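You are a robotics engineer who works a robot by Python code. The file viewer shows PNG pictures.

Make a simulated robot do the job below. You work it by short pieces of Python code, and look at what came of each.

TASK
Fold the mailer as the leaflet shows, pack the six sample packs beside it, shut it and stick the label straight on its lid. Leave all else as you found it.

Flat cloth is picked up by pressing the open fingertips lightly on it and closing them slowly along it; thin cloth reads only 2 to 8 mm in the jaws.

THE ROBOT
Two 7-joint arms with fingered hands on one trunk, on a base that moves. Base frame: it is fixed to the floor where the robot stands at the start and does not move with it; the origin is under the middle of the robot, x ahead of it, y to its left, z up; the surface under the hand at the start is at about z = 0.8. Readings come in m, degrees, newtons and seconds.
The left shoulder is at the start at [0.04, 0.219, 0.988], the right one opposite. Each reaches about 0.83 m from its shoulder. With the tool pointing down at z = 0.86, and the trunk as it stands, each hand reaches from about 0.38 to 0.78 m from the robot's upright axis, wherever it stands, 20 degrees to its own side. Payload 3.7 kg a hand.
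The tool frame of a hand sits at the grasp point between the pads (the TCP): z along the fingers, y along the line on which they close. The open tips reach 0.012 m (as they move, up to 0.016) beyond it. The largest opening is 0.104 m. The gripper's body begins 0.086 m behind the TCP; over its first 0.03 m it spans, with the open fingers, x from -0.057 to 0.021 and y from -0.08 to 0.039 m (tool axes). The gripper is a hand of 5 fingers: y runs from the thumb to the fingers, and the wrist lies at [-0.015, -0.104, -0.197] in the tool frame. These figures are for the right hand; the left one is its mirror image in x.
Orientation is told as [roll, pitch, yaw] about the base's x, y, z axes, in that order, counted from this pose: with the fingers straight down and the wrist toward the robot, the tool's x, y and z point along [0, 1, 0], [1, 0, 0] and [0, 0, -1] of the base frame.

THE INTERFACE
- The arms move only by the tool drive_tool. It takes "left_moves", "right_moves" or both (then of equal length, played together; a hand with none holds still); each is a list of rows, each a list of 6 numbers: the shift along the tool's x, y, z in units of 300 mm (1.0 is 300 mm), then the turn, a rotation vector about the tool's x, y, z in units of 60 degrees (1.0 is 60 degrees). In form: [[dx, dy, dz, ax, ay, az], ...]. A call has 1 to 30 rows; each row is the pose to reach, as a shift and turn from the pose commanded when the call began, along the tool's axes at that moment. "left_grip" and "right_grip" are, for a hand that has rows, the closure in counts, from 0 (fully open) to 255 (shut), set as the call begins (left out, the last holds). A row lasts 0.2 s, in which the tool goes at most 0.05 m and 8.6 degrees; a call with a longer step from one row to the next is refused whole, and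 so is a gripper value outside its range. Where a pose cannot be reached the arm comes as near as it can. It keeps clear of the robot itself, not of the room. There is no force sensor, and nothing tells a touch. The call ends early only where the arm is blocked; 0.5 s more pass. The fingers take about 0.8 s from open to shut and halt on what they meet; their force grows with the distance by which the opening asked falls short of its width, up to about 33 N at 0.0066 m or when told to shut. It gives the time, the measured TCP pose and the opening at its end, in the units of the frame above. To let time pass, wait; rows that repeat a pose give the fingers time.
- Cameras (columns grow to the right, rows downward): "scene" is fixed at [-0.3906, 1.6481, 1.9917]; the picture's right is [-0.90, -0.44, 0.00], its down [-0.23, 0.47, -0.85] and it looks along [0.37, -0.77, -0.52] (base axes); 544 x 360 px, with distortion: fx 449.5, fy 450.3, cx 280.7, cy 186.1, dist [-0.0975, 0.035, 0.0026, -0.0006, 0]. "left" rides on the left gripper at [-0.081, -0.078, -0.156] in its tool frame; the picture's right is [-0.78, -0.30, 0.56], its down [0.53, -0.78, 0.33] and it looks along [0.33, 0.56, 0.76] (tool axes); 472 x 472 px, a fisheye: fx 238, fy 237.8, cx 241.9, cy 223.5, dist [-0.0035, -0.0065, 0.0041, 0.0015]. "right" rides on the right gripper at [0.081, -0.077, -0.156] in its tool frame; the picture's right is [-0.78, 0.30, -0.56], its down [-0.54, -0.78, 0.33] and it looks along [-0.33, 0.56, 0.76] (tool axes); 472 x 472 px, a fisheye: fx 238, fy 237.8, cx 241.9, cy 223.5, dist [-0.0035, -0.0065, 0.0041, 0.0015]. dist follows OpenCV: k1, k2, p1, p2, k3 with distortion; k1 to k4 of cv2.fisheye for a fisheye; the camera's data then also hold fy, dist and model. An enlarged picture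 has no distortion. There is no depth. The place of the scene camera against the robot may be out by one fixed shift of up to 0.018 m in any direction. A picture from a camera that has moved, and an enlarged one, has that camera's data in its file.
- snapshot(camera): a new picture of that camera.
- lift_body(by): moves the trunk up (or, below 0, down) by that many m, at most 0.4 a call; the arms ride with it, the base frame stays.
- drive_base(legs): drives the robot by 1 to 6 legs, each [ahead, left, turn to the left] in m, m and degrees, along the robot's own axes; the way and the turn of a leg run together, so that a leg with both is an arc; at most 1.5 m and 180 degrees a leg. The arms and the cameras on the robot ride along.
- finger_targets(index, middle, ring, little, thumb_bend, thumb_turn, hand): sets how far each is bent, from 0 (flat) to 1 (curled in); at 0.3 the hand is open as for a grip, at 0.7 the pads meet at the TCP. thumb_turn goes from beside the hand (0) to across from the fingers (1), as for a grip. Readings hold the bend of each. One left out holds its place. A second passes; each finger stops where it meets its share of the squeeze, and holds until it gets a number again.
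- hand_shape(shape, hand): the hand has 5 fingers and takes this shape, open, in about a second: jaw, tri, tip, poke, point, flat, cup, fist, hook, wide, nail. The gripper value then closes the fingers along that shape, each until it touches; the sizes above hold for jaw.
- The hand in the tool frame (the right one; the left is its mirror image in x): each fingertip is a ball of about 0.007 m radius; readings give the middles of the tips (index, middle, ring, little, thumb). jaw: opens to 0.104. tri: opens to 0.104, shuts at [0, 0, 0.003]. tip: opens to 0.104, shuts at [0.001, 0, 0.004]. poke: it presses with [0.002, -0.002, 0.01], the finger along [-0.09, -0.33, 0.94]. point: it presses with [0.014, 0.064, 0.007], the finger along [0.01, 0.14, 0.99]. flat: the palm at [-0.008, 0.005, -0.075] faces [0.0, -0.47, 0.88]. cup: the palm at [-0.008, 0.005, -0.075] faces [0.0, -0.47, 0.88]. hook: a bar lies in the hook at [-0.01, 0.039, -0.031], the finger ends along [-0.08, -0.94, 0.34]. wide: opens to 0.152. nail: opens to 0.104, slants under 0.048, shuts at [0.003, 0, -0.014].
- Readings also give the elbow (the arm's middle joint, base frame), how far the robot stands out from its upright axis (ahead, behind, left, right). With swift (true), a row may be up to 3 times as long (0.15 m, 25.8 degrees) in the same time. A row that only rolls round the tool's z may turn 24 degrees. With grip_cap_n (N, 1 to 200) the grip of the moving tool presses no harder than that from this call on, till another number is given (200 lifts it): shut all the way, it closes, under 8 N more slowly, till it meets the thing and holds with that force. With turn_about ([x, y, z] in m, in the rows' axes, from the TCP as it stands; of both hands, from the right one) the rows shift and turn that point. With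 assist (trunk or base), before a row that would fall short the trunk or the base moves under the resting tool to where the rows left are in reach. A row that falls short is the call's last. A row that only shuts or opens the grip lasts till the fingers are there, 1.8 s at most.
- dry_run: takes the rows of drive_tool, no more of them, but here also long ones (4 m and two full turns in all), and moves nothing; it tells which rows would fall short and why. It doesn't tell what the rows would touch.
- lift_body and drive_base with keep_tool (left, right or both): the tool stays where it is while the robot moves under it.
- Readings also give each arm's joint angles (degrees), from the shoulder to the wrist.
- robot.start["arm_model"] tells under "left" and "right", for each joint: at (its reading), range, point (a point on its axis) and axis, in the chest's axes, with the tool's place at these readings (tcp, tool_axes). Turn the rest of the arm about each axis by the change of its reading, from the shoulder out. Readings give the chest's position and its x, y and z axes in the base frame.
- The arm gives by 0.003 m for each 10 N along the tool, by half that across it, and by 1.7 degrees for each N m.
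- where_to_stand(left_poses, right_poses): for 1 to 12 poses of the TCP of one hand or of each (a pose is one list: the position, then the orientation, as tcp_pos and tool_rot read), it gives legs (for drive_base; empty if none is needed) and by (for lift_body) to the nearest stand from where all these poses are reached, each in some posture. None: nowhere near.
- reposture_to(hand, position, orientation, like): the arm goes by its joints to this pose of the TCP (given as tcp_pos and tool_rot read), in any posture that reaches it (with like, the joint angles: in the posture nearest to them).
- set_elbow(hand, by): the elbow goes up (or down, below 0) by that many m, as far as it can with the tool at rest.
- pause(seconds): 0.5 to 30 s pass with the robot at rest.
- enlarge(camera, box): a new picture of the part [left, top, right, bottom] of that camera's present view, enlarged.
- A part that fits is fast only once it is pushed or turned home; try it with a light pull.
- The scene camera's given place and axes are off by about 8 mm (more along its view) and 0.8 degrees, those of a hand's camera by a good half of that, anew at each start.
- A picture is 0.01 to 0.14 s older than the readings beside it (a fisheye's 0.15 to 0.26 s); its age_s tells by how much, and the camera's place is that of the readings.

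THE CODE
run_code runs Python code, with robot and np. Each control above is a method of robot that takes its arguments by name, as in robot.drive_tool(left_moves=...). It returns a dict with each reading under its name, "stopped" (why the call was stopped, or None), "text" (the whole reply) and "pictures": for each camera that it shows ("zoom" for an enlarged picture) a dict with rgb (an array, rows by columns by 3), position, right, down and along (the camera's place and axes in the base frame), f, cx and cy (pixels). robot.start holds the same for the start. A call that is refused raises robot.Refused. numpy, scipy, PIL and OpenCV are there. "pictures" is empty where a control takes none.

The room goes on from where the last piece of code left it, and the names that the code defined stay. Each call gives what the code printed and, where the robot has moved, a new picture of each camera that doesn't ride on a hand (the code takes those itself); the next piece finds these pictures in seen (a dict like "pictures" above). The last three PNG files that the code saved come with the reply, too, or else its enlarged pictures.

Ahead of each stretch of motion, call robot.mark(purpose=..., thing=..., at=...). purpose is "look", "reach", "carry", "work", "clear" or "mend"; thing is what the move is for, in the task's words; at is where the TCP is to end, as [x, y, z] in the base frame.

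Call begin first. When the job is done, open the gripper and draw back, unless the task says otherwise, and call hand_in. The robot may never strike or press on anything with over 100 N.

Request:
begin()

```text
The code runs in /workdir/runs/start0.
time_s: 0.0
left_tcp_pos: [0.6044, -0.013, 0.9912]
left_tool_rot: [0.1, 0.1, 0.0]
left_width: 0.1033
left_shape: jaw
left_bend: [0.3, 0.3, 0.3, 0.3, 0.3, 0.97]
left_fingertips: [[-0.0061, 0.0581, 0.003], [0.0108, 0.0587, 0.0037], [0.0279, 0.0597, -0.0001], [0.044, 0.0573, -0.0185], [0.0002, -0.0598, 0.002]]
left_joint angles: [92.5, -2.4, -47.2, 61.1, 37.3, -103.4, 43.0]
left_elbow: [0.3546, 0.1905, 1.0134]
right_tcp_pos: [0.3595, -0.4152, 0.9759]
right_tool_rot: [0.2, -0.1, 0.0]
right_width: 0.1037
right_shape: jaw
right_bend: [0.3, 0.3, 0.3, 0.3, 0.3, 0.97]
right_fingertips: [[0.0056, 0.0586, 0.0028], [-0.0111, 0.0595, 0.004], [-0.0278, 0.0587, -0.0001], [-0.0428, 0.0571, -0.0188], [0.0001, -0.0593, 0.0024]]
right_joint angles: [34.8, 116.1, -12.5, 117.0, 108.3, -66.0, 20.6]
right_elbow: [-0.022, -0.5045, 1.1112]
trunk travel left (down, up): [-0.225, 0.246]
robot x, y, heading: [-0.0002, 0.0012, 0.2]
stands out: [0.681, 0.428, 0.28, 0.582]
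chest position: [0.0012, -0.0022, 0.9873]
chest axes: [[1.0, 0.0, -0.0009], [0.0, 1.0, 0.0021], [0.0009, -0.0021, 1.0]]
at 0 s; pictures: scene
```

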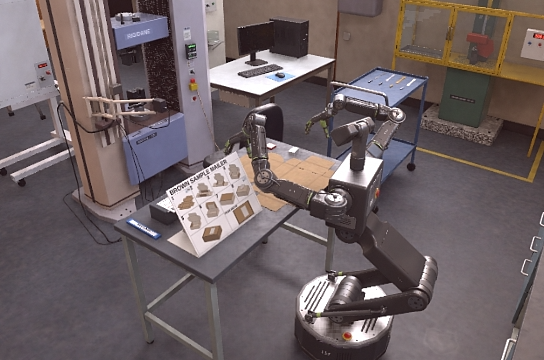

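```python
from PIL import Image
import cv2
def save(p,name):
    Image.fromarray(np.asarray(p['rgb']).astype(np.uint8)).save(name)
r=robot.enlarge(camera='scene',box=[160,145,270,260]); save(r['pictures']['zoom'],'a.png'); print(r['text'])
r=robot.snapshot(camera='left'); save(r['pictures']['left'],'l.png'); print(r['text'])
r=robot.snapshot(camera='right'); save(r['pictures']['right'],'r.png'); print(r['text'])
print(robot.start.keys())
print(robot.start['arm_model'])
```

```text
3.10 times; it has an f, cx and cy of its own
taken
taken
dict_keys(['stopped', 'text', 'time_s', 'left_tcp_pos', 'left_tool_rot', 'left_width', 'left_shape', 'left_bend', 'left_fingertips', 'left_joint angles', 'left_elbow', 'right_tcp_pos', 'right_tool_rot', 'right_width', 'right_shape', 'right_bend', 'right_fingertips', 'right_joint angles', 'right_elbow', 'trunk travel left (down, up)', 'robot x, y, heading', 'stands out', 'chest position', 'chest axes', 'pictures', 'arm_model'])
{'left': {'at': [92.48, -2.42, -47.23, 61.11, 37.27, -103.36, 42.97], 'range': [[-66.0, 170.0], [-23.0, 147.0], [-147.0, 147.0], [2.0, 144.0], [-164.0, 164.0], [-115.0, 115.0], [-172.0, 172.0]], 'point': [[0.0392, 0.1527, 0.0003], [0.0392, 0.2213, 0.0001], [0.1342, 0.2172, 0.0043], [0.3546, 0.1933, 0.0277], [0.4128, 0.1376, 0.0796], [0.4982, 0.006, 0.2021], [0.5314, 0.0059, 0.1582]], 'axis': [[0.0, -1.0, 0.0021], [-0.044, 0.0021, 0.999], [-0.9981, 0.0421, -0.0441], [0.0037, -0.6801, -0.7331], [-0.429, 0.6612, -0.6155], [-0.5441, -0.733, -0.4082], [-0.6024, 0.0026, 0.7982]], 'slides': [False, False, False, False, False, False, False], 'tcp': [0.6028, -0.0097, 0.005], 'tool_axes': [[0.0, 1.0, -0.0033], [1.0, 0.0, 0.0007], [0.0007, -0.0033, -1.0]]}, 'right': {'at': [34.81, 116.14, -12.5, 116.96, 108.28, -66.05, 20.61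], 'range': [[-66.0, 170.0], [-23.0, 147.0], [-147.0, 147.0], [2.0, 144.0], [-164.0, 164.0], [-115.0, 115.0], [-172.0, 172.0]], 'point': [[0.0392, -0.1485, 0.0009], [0.0392, -0.217, 0.0011], [0.0152, -0.3024, 0.0357], [-0.0224, -0.5034, 0.1243], [0.0682, -0.4901, 0.1523], [0.2528, -0.4259, 0.1902], [0.286, -0.426, 0.1463]], 'axis': [[0.0, -1.0, 0.0021], [-0.8206, -0.0012, -0.5715], [-0.2518, -0.897, 0.3634], [-0.3232, 0.4319, 0.842], [0.9272, 0.3224, 0.1906], [0.281, -0.9353, 0.215], [0.6027, -0.0024, -0.798]], 'slides': [False, False, False, False, False, False, False], 'tcp': [0.3575, -0.4115, -0.0069], 'tool_axes': [[-0.0002, 1.0, -0.0031], [1.0, 0.0002, 0.0011], [0.0011, -0.0031, -1.0]]}}
at 0 s; pictures: a.png, l.png, r.png
```

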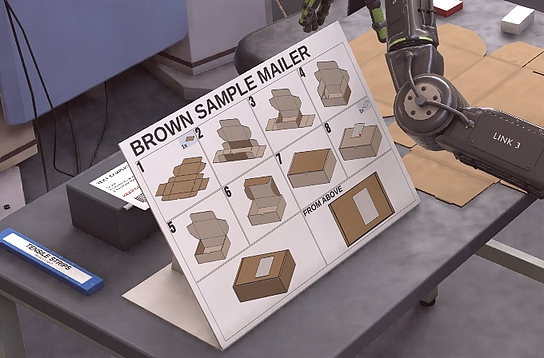

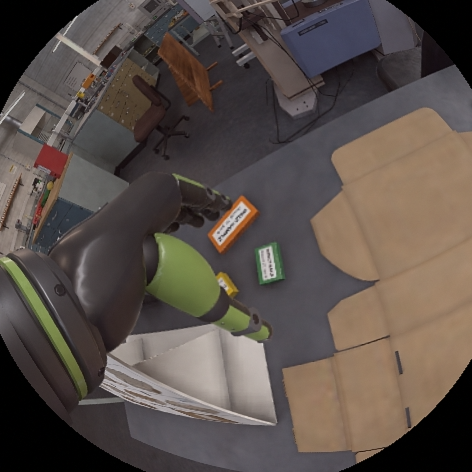

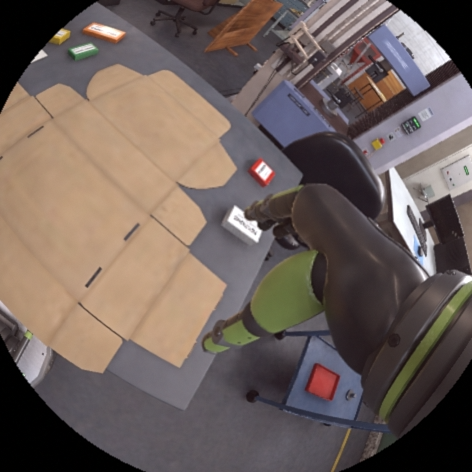

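```python
def zoom(cam,box,name,scale=1):
    r=robot.enlarge(camera=cam,box=box); p=r['pictures']['zoom']
    im=Image.fromarray(np.asarray(p['rgb']).astype(np.uint8))
    if scale!=1: im=im.resize((int(im.width*scale),int(im.height*scale)),Image.LANCZOS)
    im.save(name); print(r['text'],p['rgb'].shape); return p
zoom('scene',[165,172,225,215],'a.png',2)
zoom('scene',[200,155,255,200],'b.png',2)
zoom('scene',[178,195,265,248],'c.png',2)
```

```text
8.29 times; it has an f, cx and cy of its own (358, 544, 3)
7.96 times; it has an f, cx and cy of its own (358, 544, 3)
6.21 times; it has an f, cx and cy of its own (358, 544, 3)
at 0 s; pictures: a.png, b.png, c.png
```

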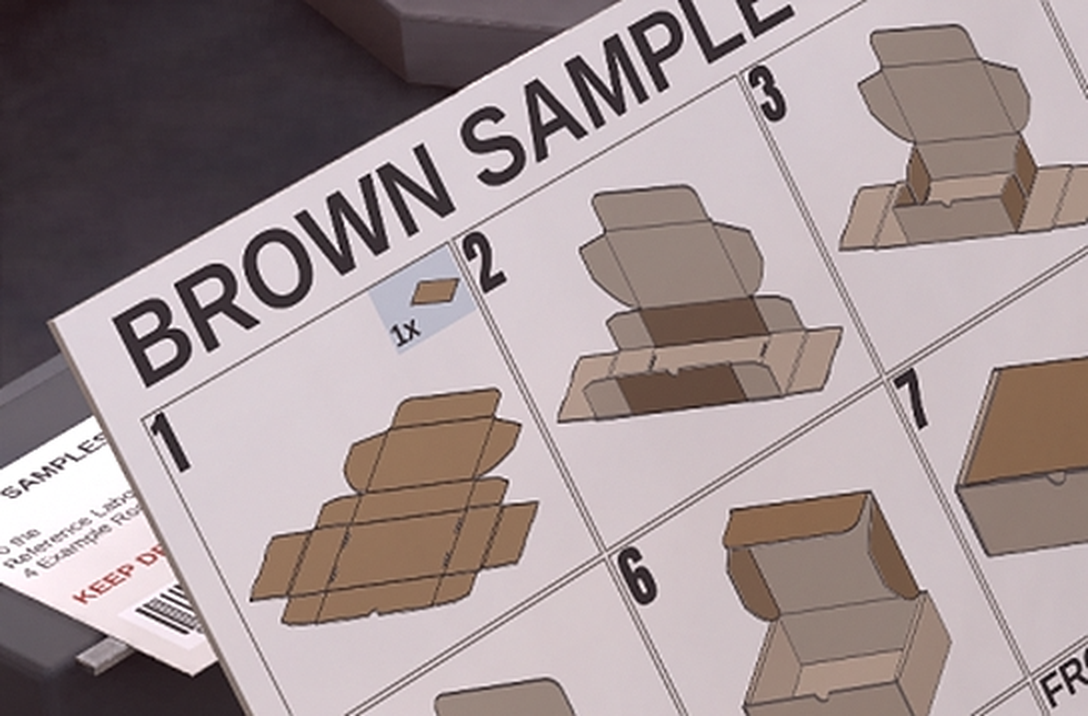

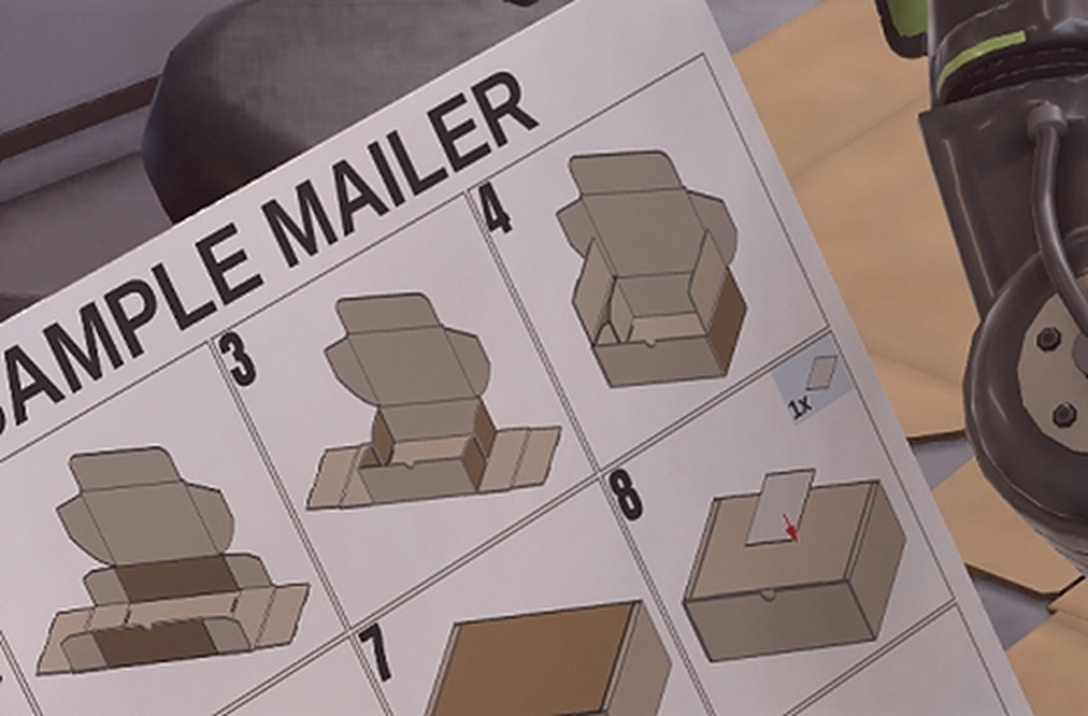

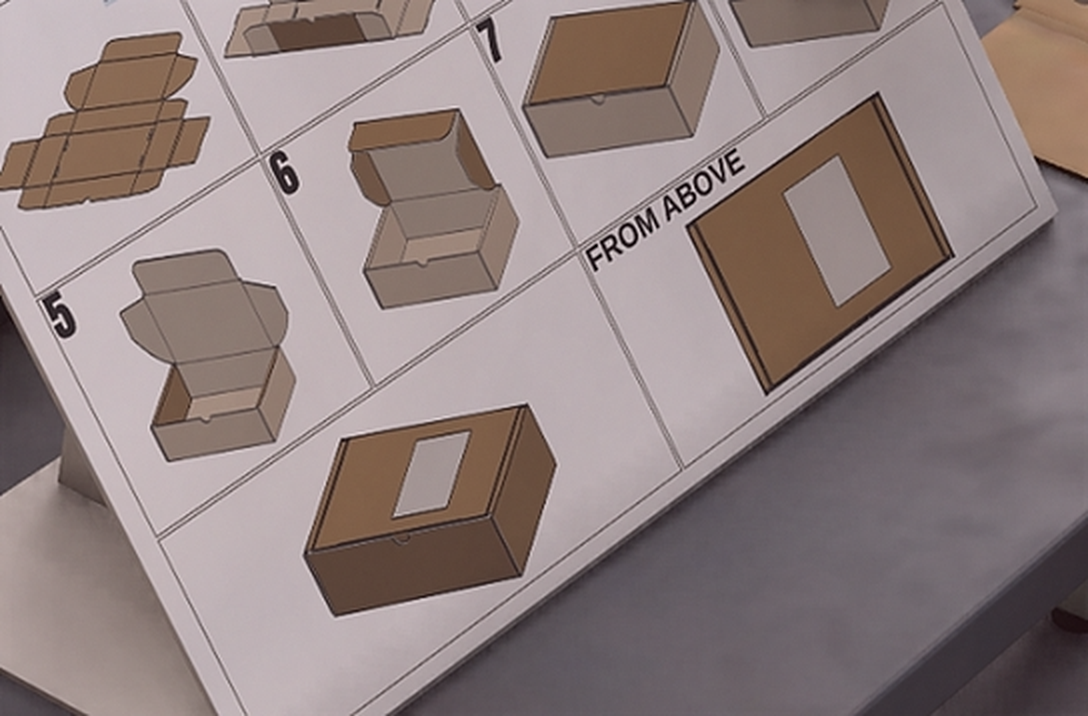

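```python
zoom('scene',[240,130,350,215],'a.png',2)
zoom('scene',[120,175,210,250],'b.png',2)
r=robot.snapshot(camera='left'); PL=r['pictures']['left']
r=robot.snapshot(camera='right'); PR=r['pictures']['right']
r=robot.snapshot(camera='scene'); PS=r['pictures']['scene']
for p in (PL,PR,PS): print({k:v for k,v in p.items() if k!='rgb'})
def proj(p,X):
    X=np.asarray(X,float); d=X-np.array(p['position'])
    x=d@np.array(p['right']); y=d@np.array(p['down']); z=d@np.array(p['along'])
    f=p['f']; fy=p.get('fy',f); dist=p.get('dist'); model=p.get('model')
    if dist is None:
        return np.stack([p['cx']+f*x/z,p['cy']+fy*y/z],-1)
    if len(dist)==4:
        r=np.hypot(x,y); th=np.arctan2(r,z); k=dist
        td=th*(1+k[0]*th**2+k[1]*th**4+k[2]*th**6+k[3]*th**8)
        s=td/np.maximum(r,1e-9)
        return np.stack([p['cx']+f*x*s,p['cy']+fy*y*s],-1)
    a=x/z;b=y/z;r2=a*a+b*b;k1,k2,p1,p2,k3=dist
    s=1+k1*r2+k2*r2**2+k3*r2**3
    return np.stack([p['cx']+f*(a*s+2*p1*a*b+p2*(r2+2*a*a)),p['cy']+fy*(b*s+p1*(r2+2*b*b)+2*p2*a*b)],-1)
def ray(p,uv):
    u,v=uv; f=p['f']; fy=p.get('fy',f); dist=p.get('dist')
    a=(u-p['cx'])/f; b=(v-p['cy'])/fy
    if dist is None: d=np.array([a,b,1.])
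    elif len(dist)==4:
        td=np.hypot(a,b); th=td; k=dist
        for i in range(20): th=td/(1+k[0]*th**2+k[1]*th**4+k[2]*th**6+k[3]*th**8)
        s=np.sin(th)/max(td,1e-9); d=np.array([a*s,b*s,np.cos(th)])
    else:
        q=cv2.undistortPoints(np.array([[[a,b]]]),np.eye(3),np.array(dist))[0,0]; d=np.array([q[0],q[1],1])
    w=d[0]*np.array(p['right'])+d[1]*np.array(p['down'])+d[2]*np.array(p['along'])
    return np.array(p['position'],float),w/np.linalg.norm(w)
def onz(p,uv,z):
    o,d=ray(p,uv); return o+d*(z-o[2])/d[2]
def tri(*obs):
    A=np.zeros((3,3));b=np.zeros(3);R=[]
    for p,uv in obs:
        o,d=ray(p,uv); M=np.eye(3)-np.outer(d,d); A+=M; b+=M@o; R.append((o,M))
    X=np.linalg.solve(A,b); return X,[round(float(np.linalg.norm(M@(X-o))),4) for o,M in R]
def topview(p,z,xr=(0.15,0.85),yr=(-0.65,0.35),res=0.001,grid=0.05):
    xs=np.arange(xr[1],xr[0],-res); ys=np.arange(yr[1],yr[0],-res)
    Y,X=np.meshgrid(ys,xs); P=np.stack([X,Y,np.full_like(X,z)],-1)
    uv=proj(p,P).astype(np.float32)
    im=cv2.remap(np.asarray(p['rgb']).astype(np.uint8),uv[...,0],uv[...,1],cv2.INTER_CUBIC)
    im=np.ascontiguousarray(im)
    if grid:
        ov=im.copy()
        for x in np.arange(np.ceil(xr[0]/grid)*grid,xr[1],grid):
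            r=int(round((xr[1]-x)/res)); cv2.line(ov,(0,r),(im.shape[1],r),(0,255,255),1); cv2.putText(im,'%.2f'%x,(2,r-2),0,0.4,(255,255,0),1);cv2.putText(ov,'%.2f'%x,(2,r-2),0,0.4,(255,255,0),1)
        for y in np.arange(np.ceil(yr[0]/grid)*grid,yr[1],grid):
            c=int(round((yr[1]-y)/res)); cv2.line(ov,(c,0),(c,im.shape[0]),(0,255,255),1); cv2.putText(im,'%.2f'%y,(c+2,12),0,0.4,(255,255,0),1);cv2.putText(ov,'%.2f'%y,(c+2,12),0,0.4,(255,255,0),1)
        im=cv2.addWeighted(im,0.75,ov,0.25,0)
    return im
Image.fromarray(topview(PR,0.8)).save('c.png')
```

```text
4.20 times; it has an f, cx and cy of its own (358, 544, 3)
4.73 times; it has an f, cx and cy of its own (358, 544, 3)
{'position': array([ 0.5276, -0.0949,  1.1464]), 'right': array([-0.2968, -0.7756, -0.5571]), 'down': array([-0.7772,  0.5352, -0.3311]), 'along': array([ 0.5549,  0.3347, -0.7616]), 'f': 238.0, 'cx': 241.9, 'cy': 223.5, 'fy': 237.8, 'dist': array([-0.0035, -0.0065,  0.0041,  0.0015]), 'model': 'fisheye', 'age_s': 0.183}
{'position': array([ 0.2807, -0.335 ,  1.1327]), 'right': array([ 0.2965, -0.7765,  0.556 ]), 'down': array([-0.7775, -0.5343, -0.3316]), 'along': array([ 0.5546, -0.3339, -0.7622]), 'f': 238.0, 'cx': 241.9, 'cy': 223.5, 'fy': 237.8, 'dist': array([-0.0035, -0.0065,  0.0041,  0.0015]), 'model': 'fisheye', 'age_s': 0.192}
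{'position': array([-0.3906,  1.6481,  1.9917]), 'right': array([-0.8988, -0.4383,  0.    ]), 'down': array([-0.2297,  0.4711, -0.8517]), 'along': array([ 0.3733, -0.7655, -0.5241]), 'f': 449.5, 'cx': 280.7, 'cy': 186.1, 'fy': 450.3, 'dist': array([-0.0975,  0.035 ,  0.0026, -0.0006,  0.    ]), 'model': 'radial', 'age_s': 0.113}
at 0 s; pictures: a.png, b.png, c.png
```

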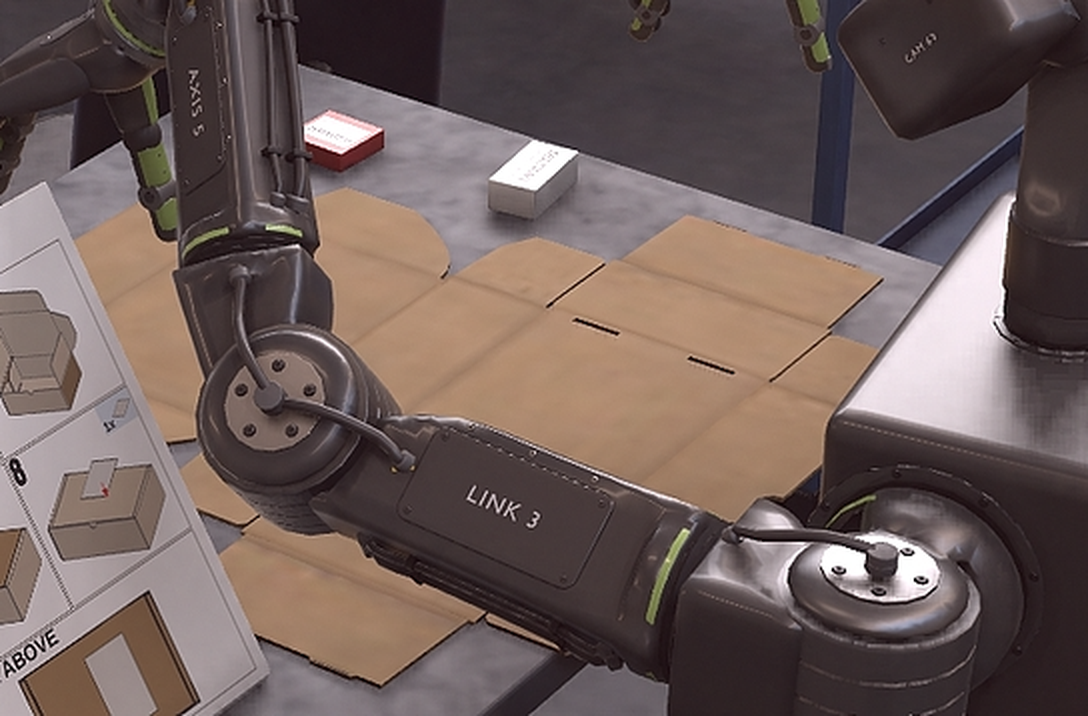

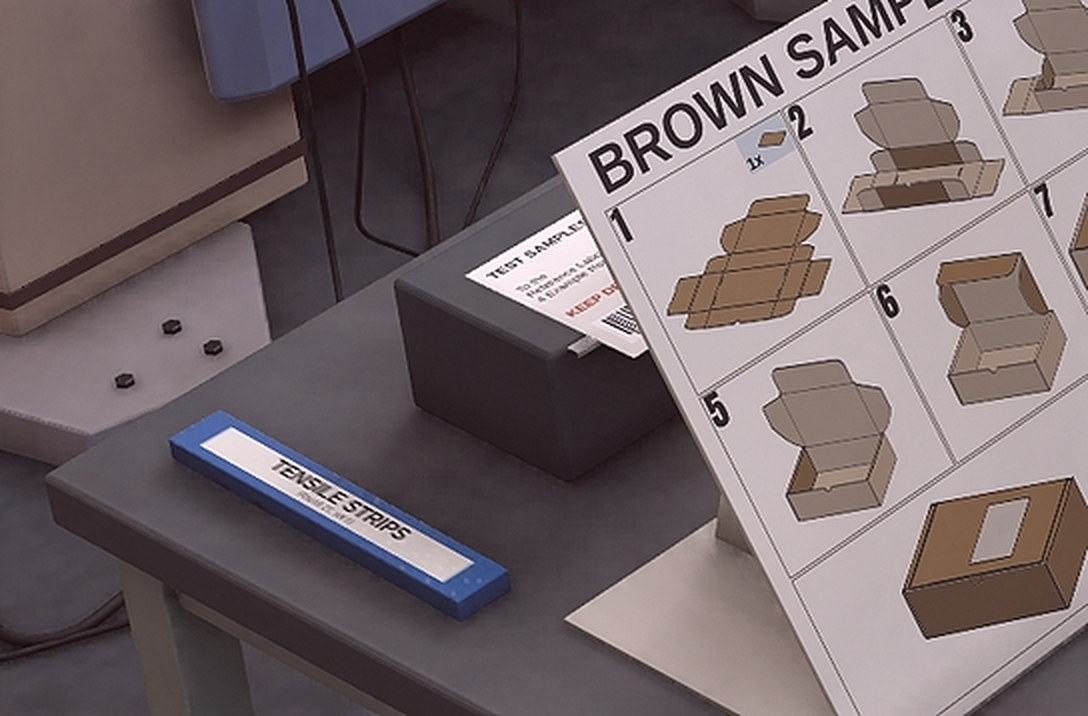

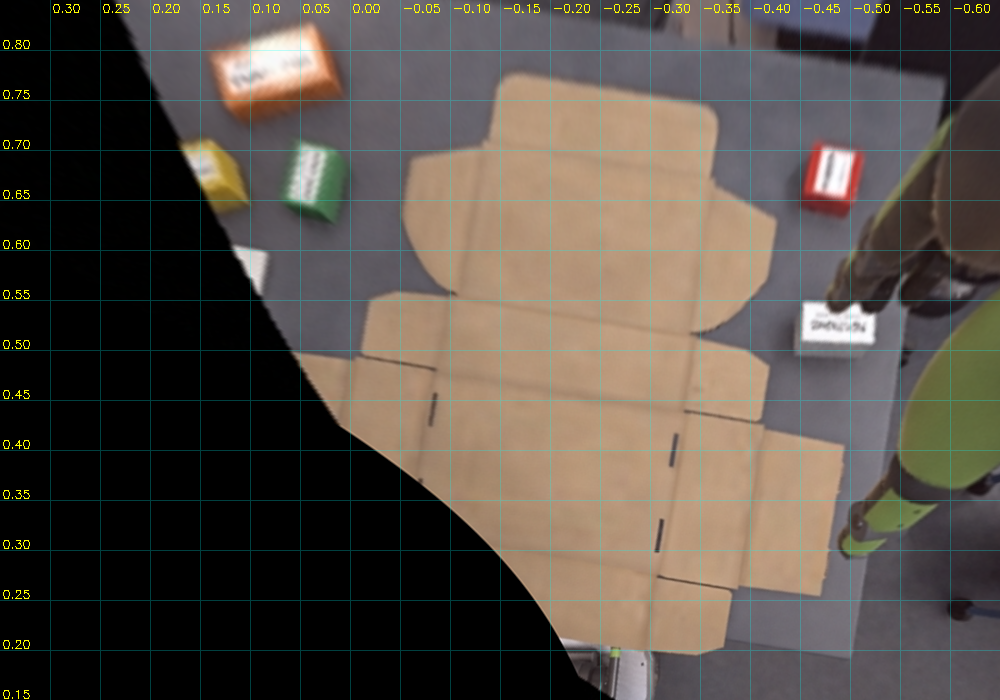

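```python
Image.fromarray(topview(PL,0.8,xr=(0.15,0.95),yr=(-0.5,0.6))).save('a.png')
ZR1=zoom('right',[0,150,260,410],'b.png',2)
ZL1=zoom('left',[200,180,472,452],'c.png',2)
```

```text
0.74 times; it has an f, cx and cy of its own (472, 472, 3)
0.82 times; it has an f, cx and cy of its own (472, 472, 3)
at 0 s; pictures: a.png, b.png, c.png
```

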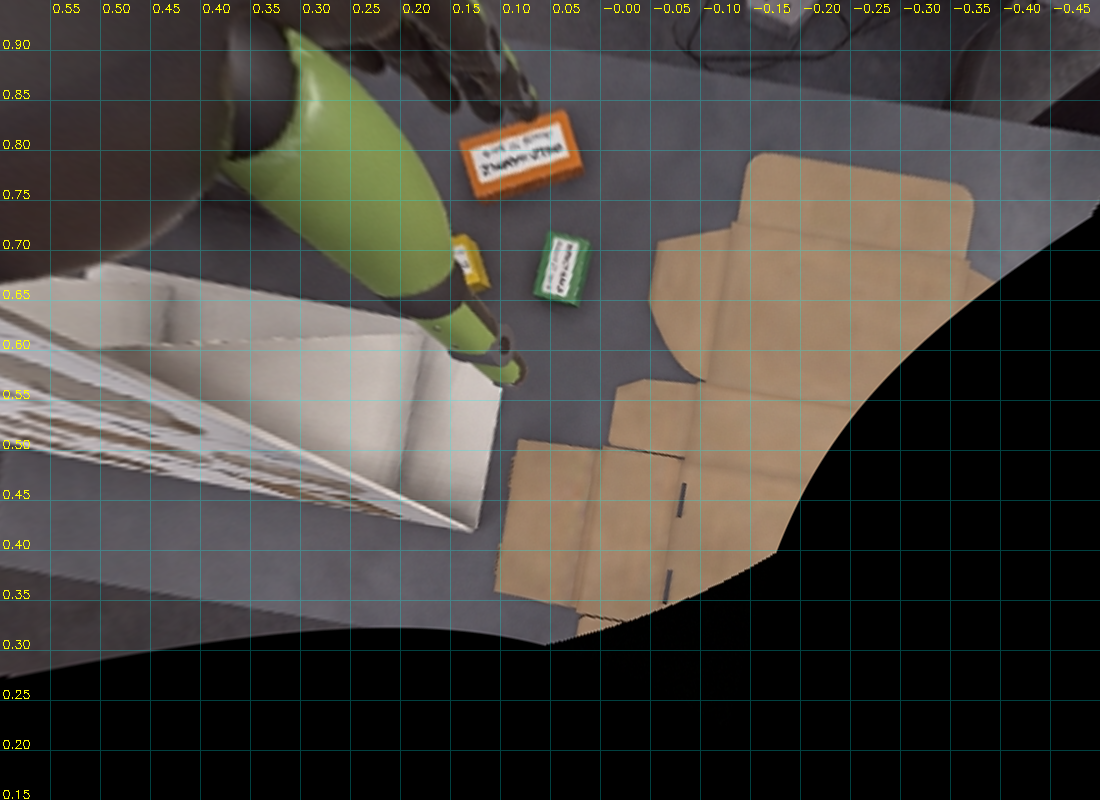

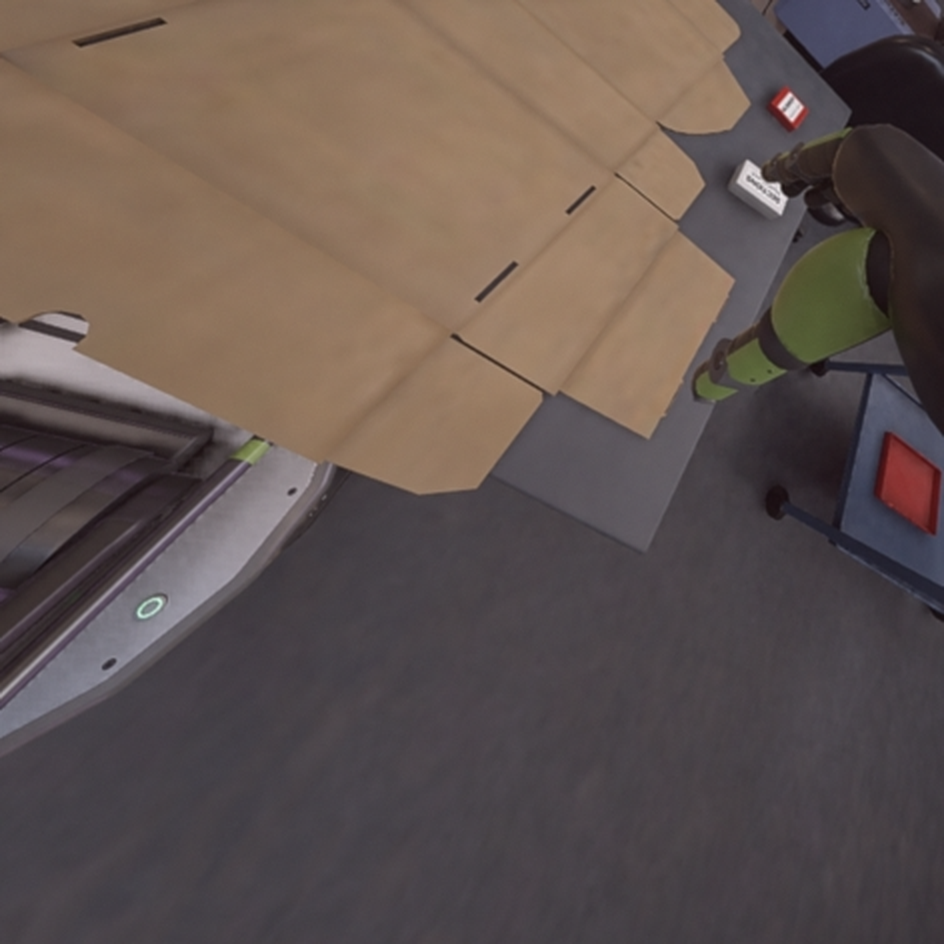

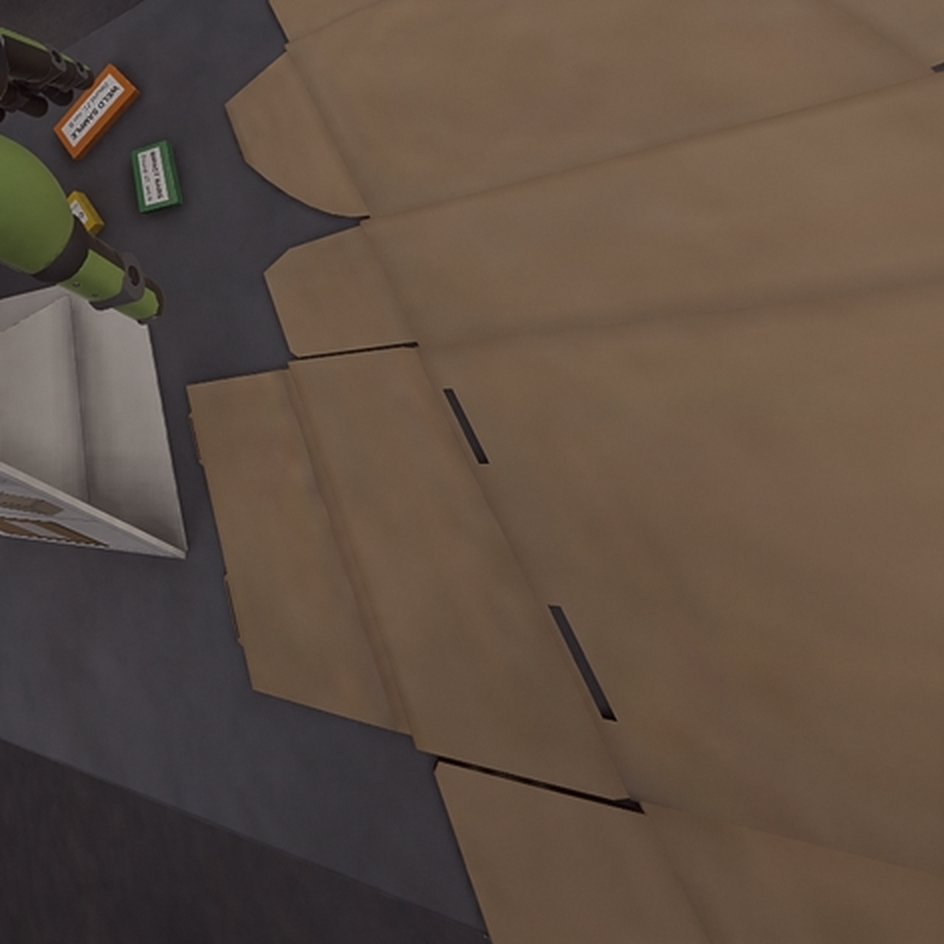

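```python
def tiles(cam,step=110,size=130):
    out=[]
    for t in range(0,472-size+step,step):
        for l in range(0,472-size+step,step):
            l2=min(l,472-size);t2=min(t,472-size)
            try:
                r=robot.enlarge(camera=cam,box=[l2,t2,l2+size,t2+size]); out.append(r['pictures']['zoom'])
            except Exception as e: print(e)
    return out
def mosaic(T,P):
    H,W=P.shape[:2]; best=np.full((H,W),-1.); im=np.zeros((H,W,3),np.uint8)
    for p in T:
        d=P-np.array(p['position']); z=d@np.array(p['along'])
        uv=proj(p,P).astype(np.float32); h,w=p['rgb'].shape[:2]
        m=np.minimum(np.minimum(uv[...,0],w-1-uv[...,0]),np.minimum(uv[...,1],h-1-uv[...,1])); m[z<=0]=-1
        s=(m>best)&(m>0)
        if s.any():
            q=cv2.remap(np.asarray(p['rgb']).astype(np.uint8),uv[...,0],uv[...,1],cv2.INTER_LINEAR)
            im[s]=q[s]; best[s]=m[s]
    return im
def gridim(im,xr,yr,res,grid):
    im=np.ascontiguousarray(im); ov=im.copy()
    for x in np.arange(np.ceil(xr[0]/grid)*grid,xr[1],grid):
        r=int(round((xr[1]-x)/res)); cv2.line(ov,(0,r),(im.shape[1],r),(0,255,255),1)
        for q in (im,ov): cv2.putText(q,'%.2f'%x,(2,r-2),0,0.4,(255,255,0),1)
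    for y in np.arange(np.ceil(yr[0]/grid)*grid,yr[1],grid):
        c=int(round((yr[1]-y)/res)); cv2.line(ov,(c,0),(c,im.shape[0]),(0,255,255),1)
        for q in (im,ov): cv2.putText(q,'%.2f'%y,(c+2,12),0,0.4,(255,255,0),1)
    return cv2.addWeighted(im,0.8,ov,0.2,0)
def top2(T,z,xr,yr,res=0.0006,grid=0.05):
    xs=xr[1]-res*np.arange(int((xr[1]-xr[0])/res)); ys=yr[1]-res*np.arange(int((yr[1]-yr[0])/res))
    Y,X=np.meshgrid(ys,xs); P=np.stack([X,Y,np.full_like(X,z)],-1)
    im=mosaic(T,P)
    return gridim(im,xr,yr,res,grid) if grid else im
import time
t=time.time()
TL0=tiles('left'); TR0=tiles('right'); print(time.time()-t,len(TL0))
Image.fromarray(top2(TL0,0.8,(0.17,0.87),(-0.55,0.2),0.0006)).save('a.png')
Image.fromarray(top2(TR0,0.8,(0.17,0.87),(-0.55,0.2),0.0006)).save('b.png')
```

```text
37.859538316726685 25
at 0 s; pictures: a.png, b.png
```

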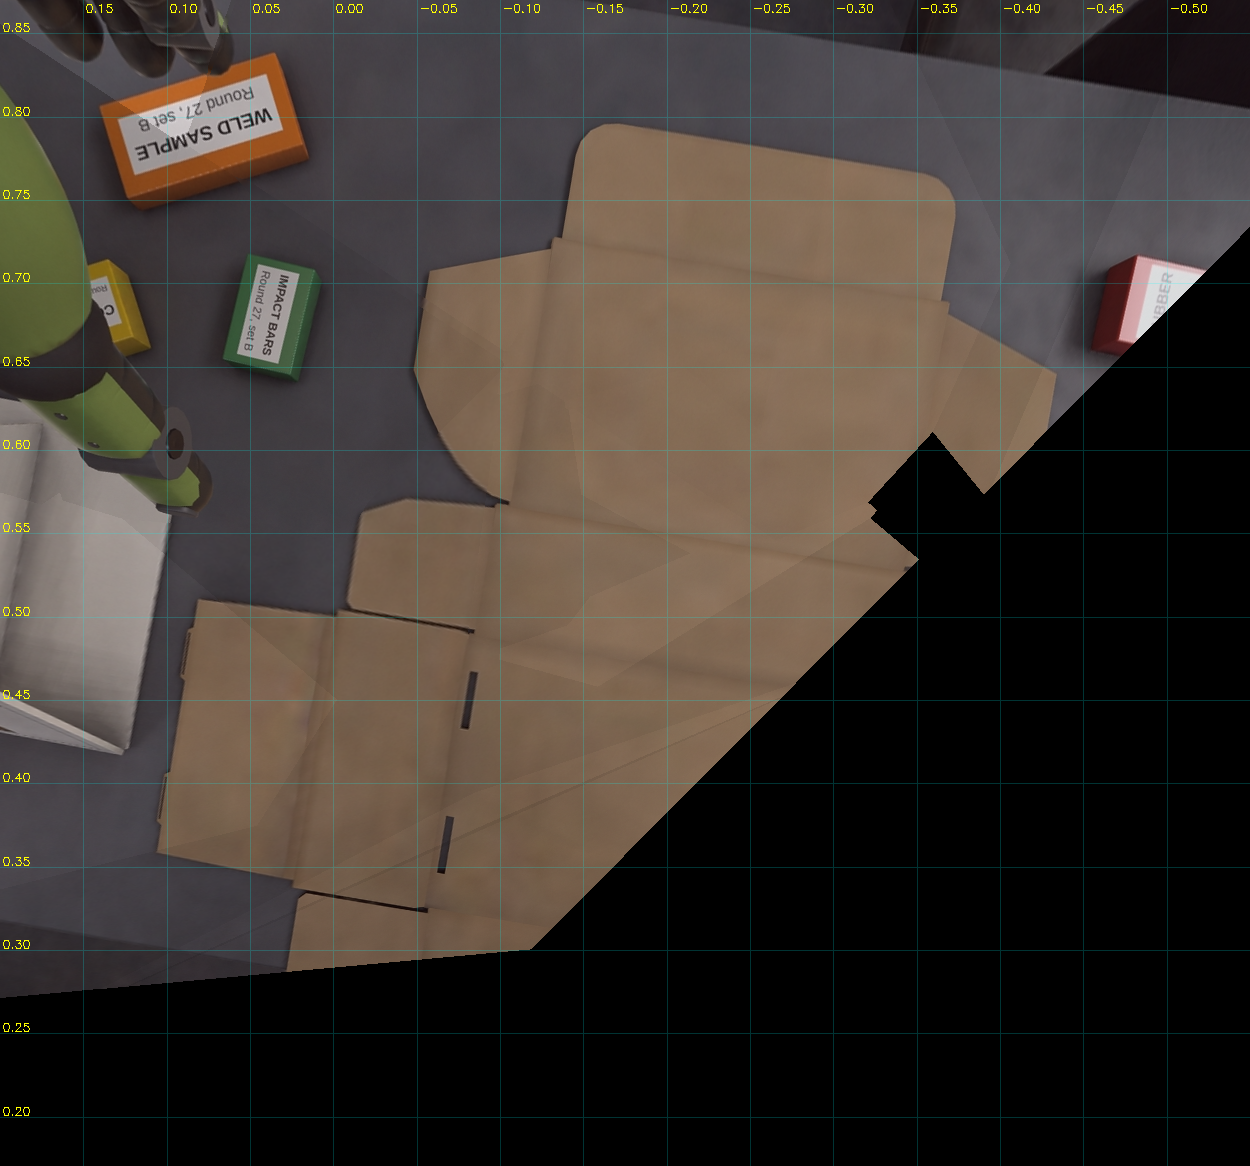

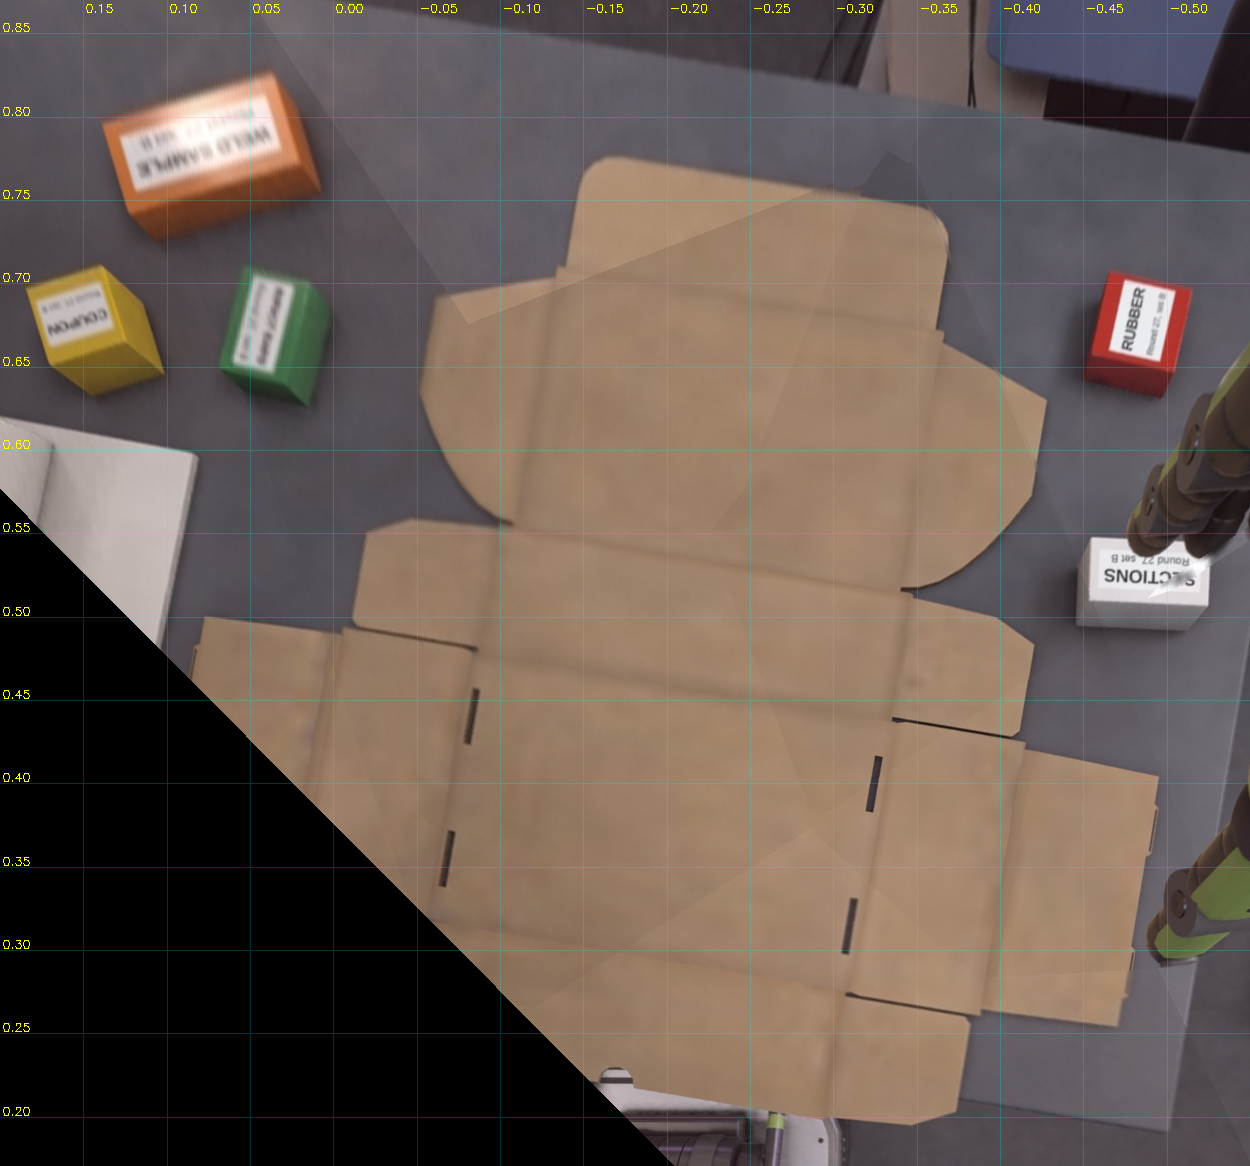

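```python
ZS1=zoom('scene',[280,140,340,180],'a.png',2)
ZS2=zoom('scene',[240,165,320,218],'b.png',2)
Image.fromarray(PS['rgb']).resize((1632,1080),Image.LANCZOS).save('c.png')
print({k:v for k,v in ZS1.items() if k!='rgb'})
```

```text
8.93 times; it has an f, cx and cy of its own (358, 544, 3)
6.76 times; it has an f, cx and cy of its own (358, 544, 3)
{'position': array([-0.3906,  1.6481,  1.9917]), 'right': array([-0.8988, -0.4383,  0.    ]), 'down': array([-0.2297,  0.4711, -0.8517]), 'along': array([ 0.3733, -0.7655, -0.5241]), 'f': 4013.3, 'cx': 9.3, 'cy': 412.3, 'age_s': 0.113}
at 0 s; pictures: a.png, b.png, c.png
```

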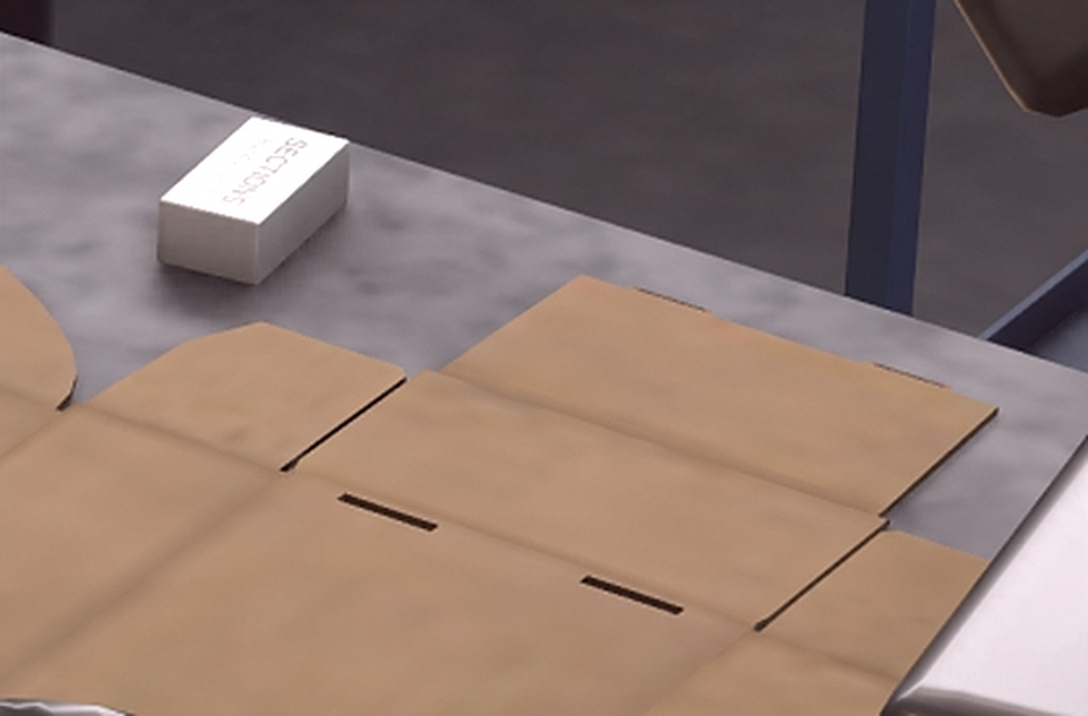

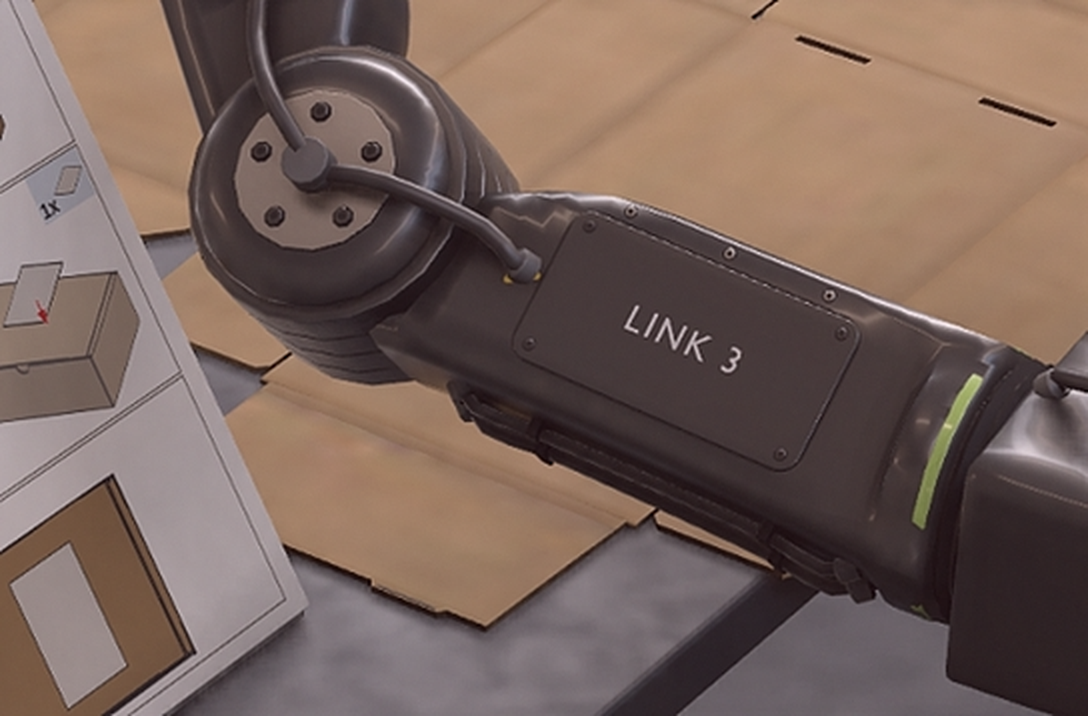

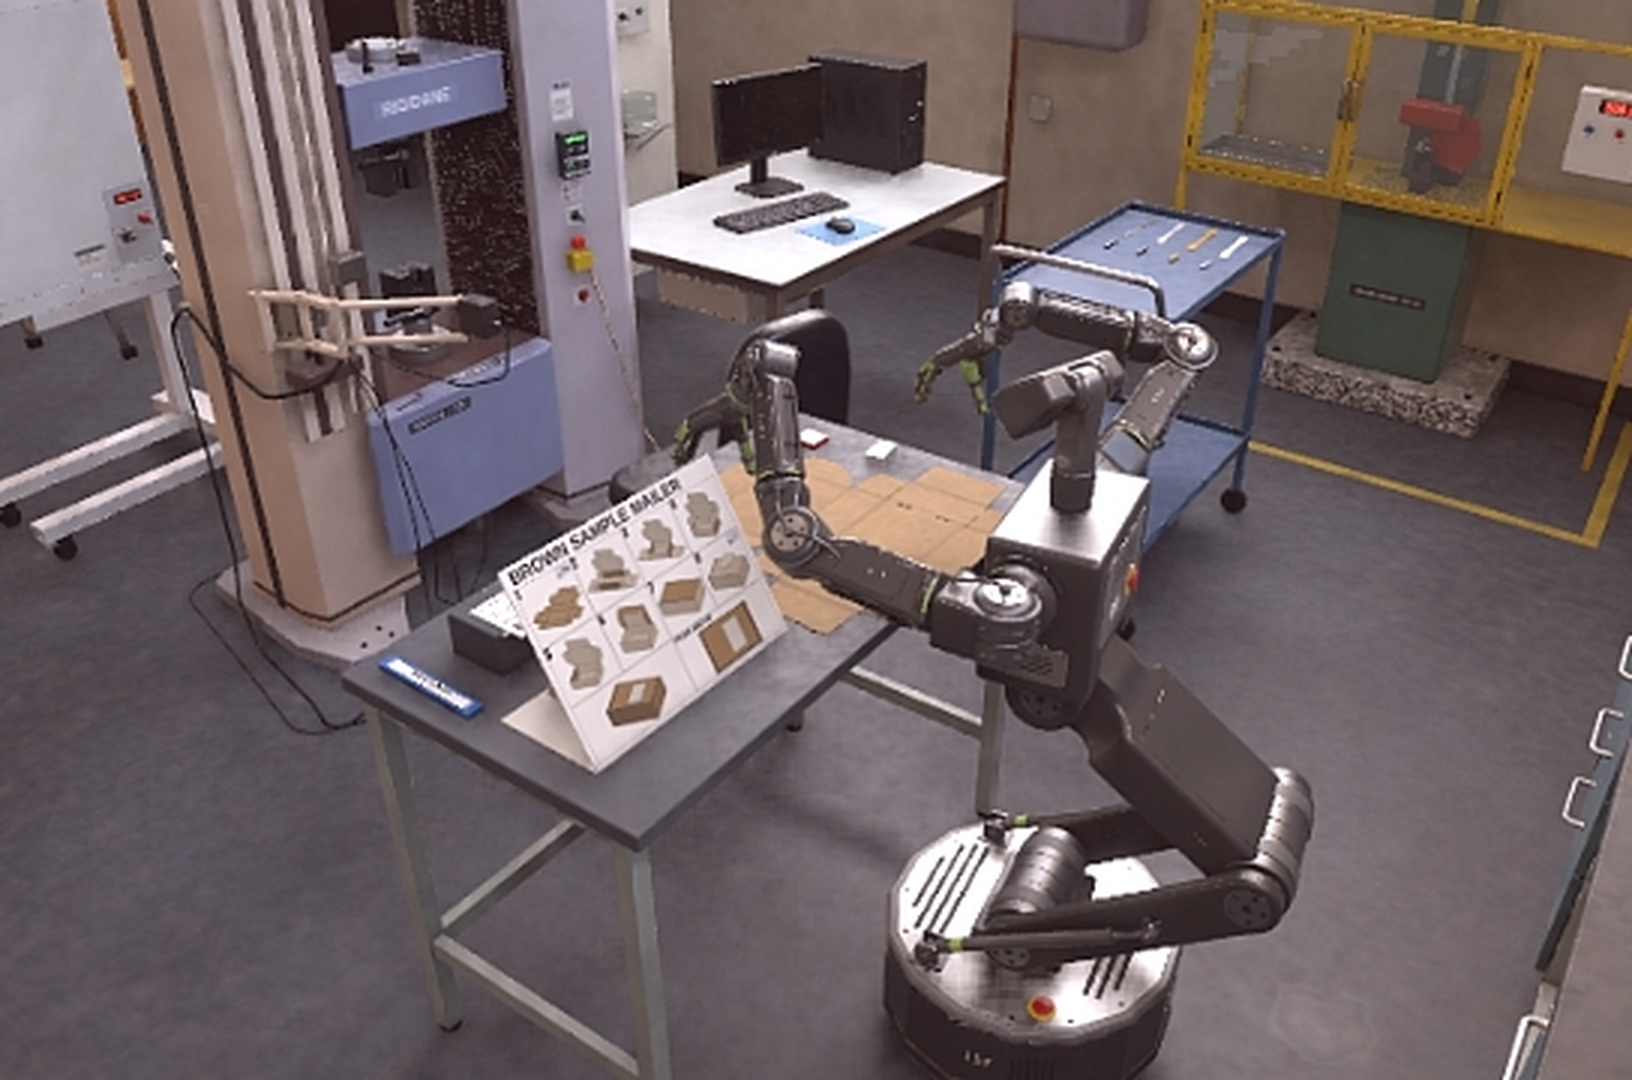

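```python
from scipy.spatial.transform import Rotation as Rot
from scipy.optimize import least_squares
def tv(c,r): return np.array([0.87-r*0.0006,0.2-c*0.0006,0.8])
def camM(p): return np.stack([p['right'],p['down'],p['along']],1)
def orth(M):
    u,s,v=np.linalg.svd(M); return u@v
# observation = (cam name, position, M, direction in camera axes)
def obs_top(name,p,c,r):
    d=tv(c,r)-p['position']; d=np.linalg.solve(camM(p),d); return (name,np.array(p['position']),orth(camM(p)),d/np.linalg.norm(d))
def obs_px(name,p,u,v,s=1):
    o,d=ray(p,((u+.5)/s-.5,(v+.5)/s-.5)); d=np.linalg.solve(camM(p),d); return (name,o,orth(camM(p)),d/np.linalg.norm(d))
L_=lambda c,r:obs_top('left',PL,c,r); R_=lambda c,r:obs_top('right',PR,c,r)
S1=lambda u,v:obs_px('scene',ZS1,u,v,2); S2=lambda u,v:obs_px('scene',ZS2,u,v,2)
F={'sLRr':[L_(474,672),R_(476,689)],'sLRf':[L_(465,729),R_(468,744)],'sLFr':[L_(450,817),R_(451,831)],'sLFf':[L_(441,873),R_(442,886)],
'inLr':[L_(198,600),R_(205,617)],'flapL':[L_(429,271),R_(436,297)],'flapR':[L_(1057,374),R_(1047,400)],'lidL':[L_(553,237),R_(557,267)],'lidR':[L_(949,302),R_(944,332)],
'earLR1':[L_(361,513),R_(367,533)],'cutLR':[L_(474,631),R_(477,649)],
'sRRr':[R_(879,757),S1(341,497)],'sRRf':[R_(869,811),S1(436,527)],'sRFr':[R_(854,898),S1(583,579)],'sRFf':[R_(845,954),S1(681,610)],
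'inRr':[R_(1159,777),S1(581,274)],'inRf':[R_(1119,1026),S1(997,407)],'earRR1':[R_(1034,644),S1(262,322)],'cutRR':[R_(892,719),S1(283,470)],'cutRF':[R_(846,994),S1(757,629)],
'swRr':[R_(1025,743),S1(427,370)],'swRf':[R_(981,1015),S1(886,520)],'inLf':[L_(157,852),S2(486,625)],'swLf':[L_(293,887),S2(635,524)],'swLr':[L_(338,610),R_(343,628),S2(262,378)]}
CAMS=['left','right','scene']
def corr_ray(o,e):
    n,pos,M,d=o; i=CAMS.index(n); t=e[6*i:6*i+3]; w=e[6*i+3:6*i+6]
    return pos+M@t, M@Rot.from_rotvec(w).apply(d)
def solveBA(F):
    keys=list(F)
    def res(x):
        e=x[:18]; z=x[18]; out=[]
        for k,key in enumerate(keys):
            X=np.array([x[19+2*k],x[20+2*k],z])
            for o in F[key]:
                a,d=corr_ray(o,e); out+=list(np.cross(X-a,d)/0.0006)
        out+=list(e/np.array([.003]*3+[.005]*3+[.003]*3+[.005]*3+[.01]*3+[.009]*3))
        return np.array(out)
    x0=np.zeros(19+2*len(keys)); x0[18]=0.8
    for k,key in enumerate(keys):
        a,d=corr_ray(F[key][0],np.zeros(18)); x0[19+2*k:21+2*k]=(a+d*(0.8-a[2])/d[2])[:2]
    s=least_squares(res,x0); C=np.linalg.inv(s.jac.T@s.jac)
    return s.x[:18],s.x[18],{key:s.x[19+2*k:21+2*k] for k,key in enumerate(keys)},s,C
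E,ZB,PT,s,C=solveBA(F)
np.set_printoptions(precision=4,suppress=True,linewidth=160)
print(E.reshape(3,6),ZB,np.sqrt(C[18,18]),np.sqrt(np.mean(s.fun[:-18]**2)))
for k in PT: print(k,PT[k])
```

```text
[[ 0.0039  0.0037 -0.0009 -0.0035  0.0003  0.0021]
 [ 0.0015 -0.0045  0.0007  0.0078  0.0035 -0.0003]
 [-0.0034 -0.0065 -0.0073 -0.0004  0.0162 -0.0007]] 0.804355398363336 0.0027260439192464308 0.26543042164011454
sLRr [ 0.4621 -0.0852]
sLRf [ 0.4289 -0.0803]
sLFr [ 0.3769 -0.0711]
sLFf [ 0.3439 -0.0659]
inLr [0.5046 0.0772]
flapL [ 0.698 -0.059]
flapR [ 0.6373 -0.4265]
lidL [ 0.7174 -0.1315]
lidR [ 0.6791 -0.364 ]
earLR1 [ 0.5557 -0.0189]
cutLR [ 0.4863 -0.0854]
sRRr [ 0.4225 -0.3261]
sRRf [ 0.3895 -0.3206]
sRFr [ 0.3377 -0.3116]
sRFf [ 0.3044 -0.3066]
inRr [ 0.411  -0.4936]
inRf [ 0.262  -0.4694]
earRR1 [ 0.4901 -0.4188]
cutRR [ 0.4452 -0.3338]
cutRF [ 0.2804 -0.307 ]
swRr [ 0.4308 -0.4132]
swRf [ 0.2685 -0.3871]
inLf [0.3558 0.1014]
swLf [0.3355 0.0215]
swLr [ 0.4984 -0.0053]
at 0 s; pictures: none, as the robot has not moved
```

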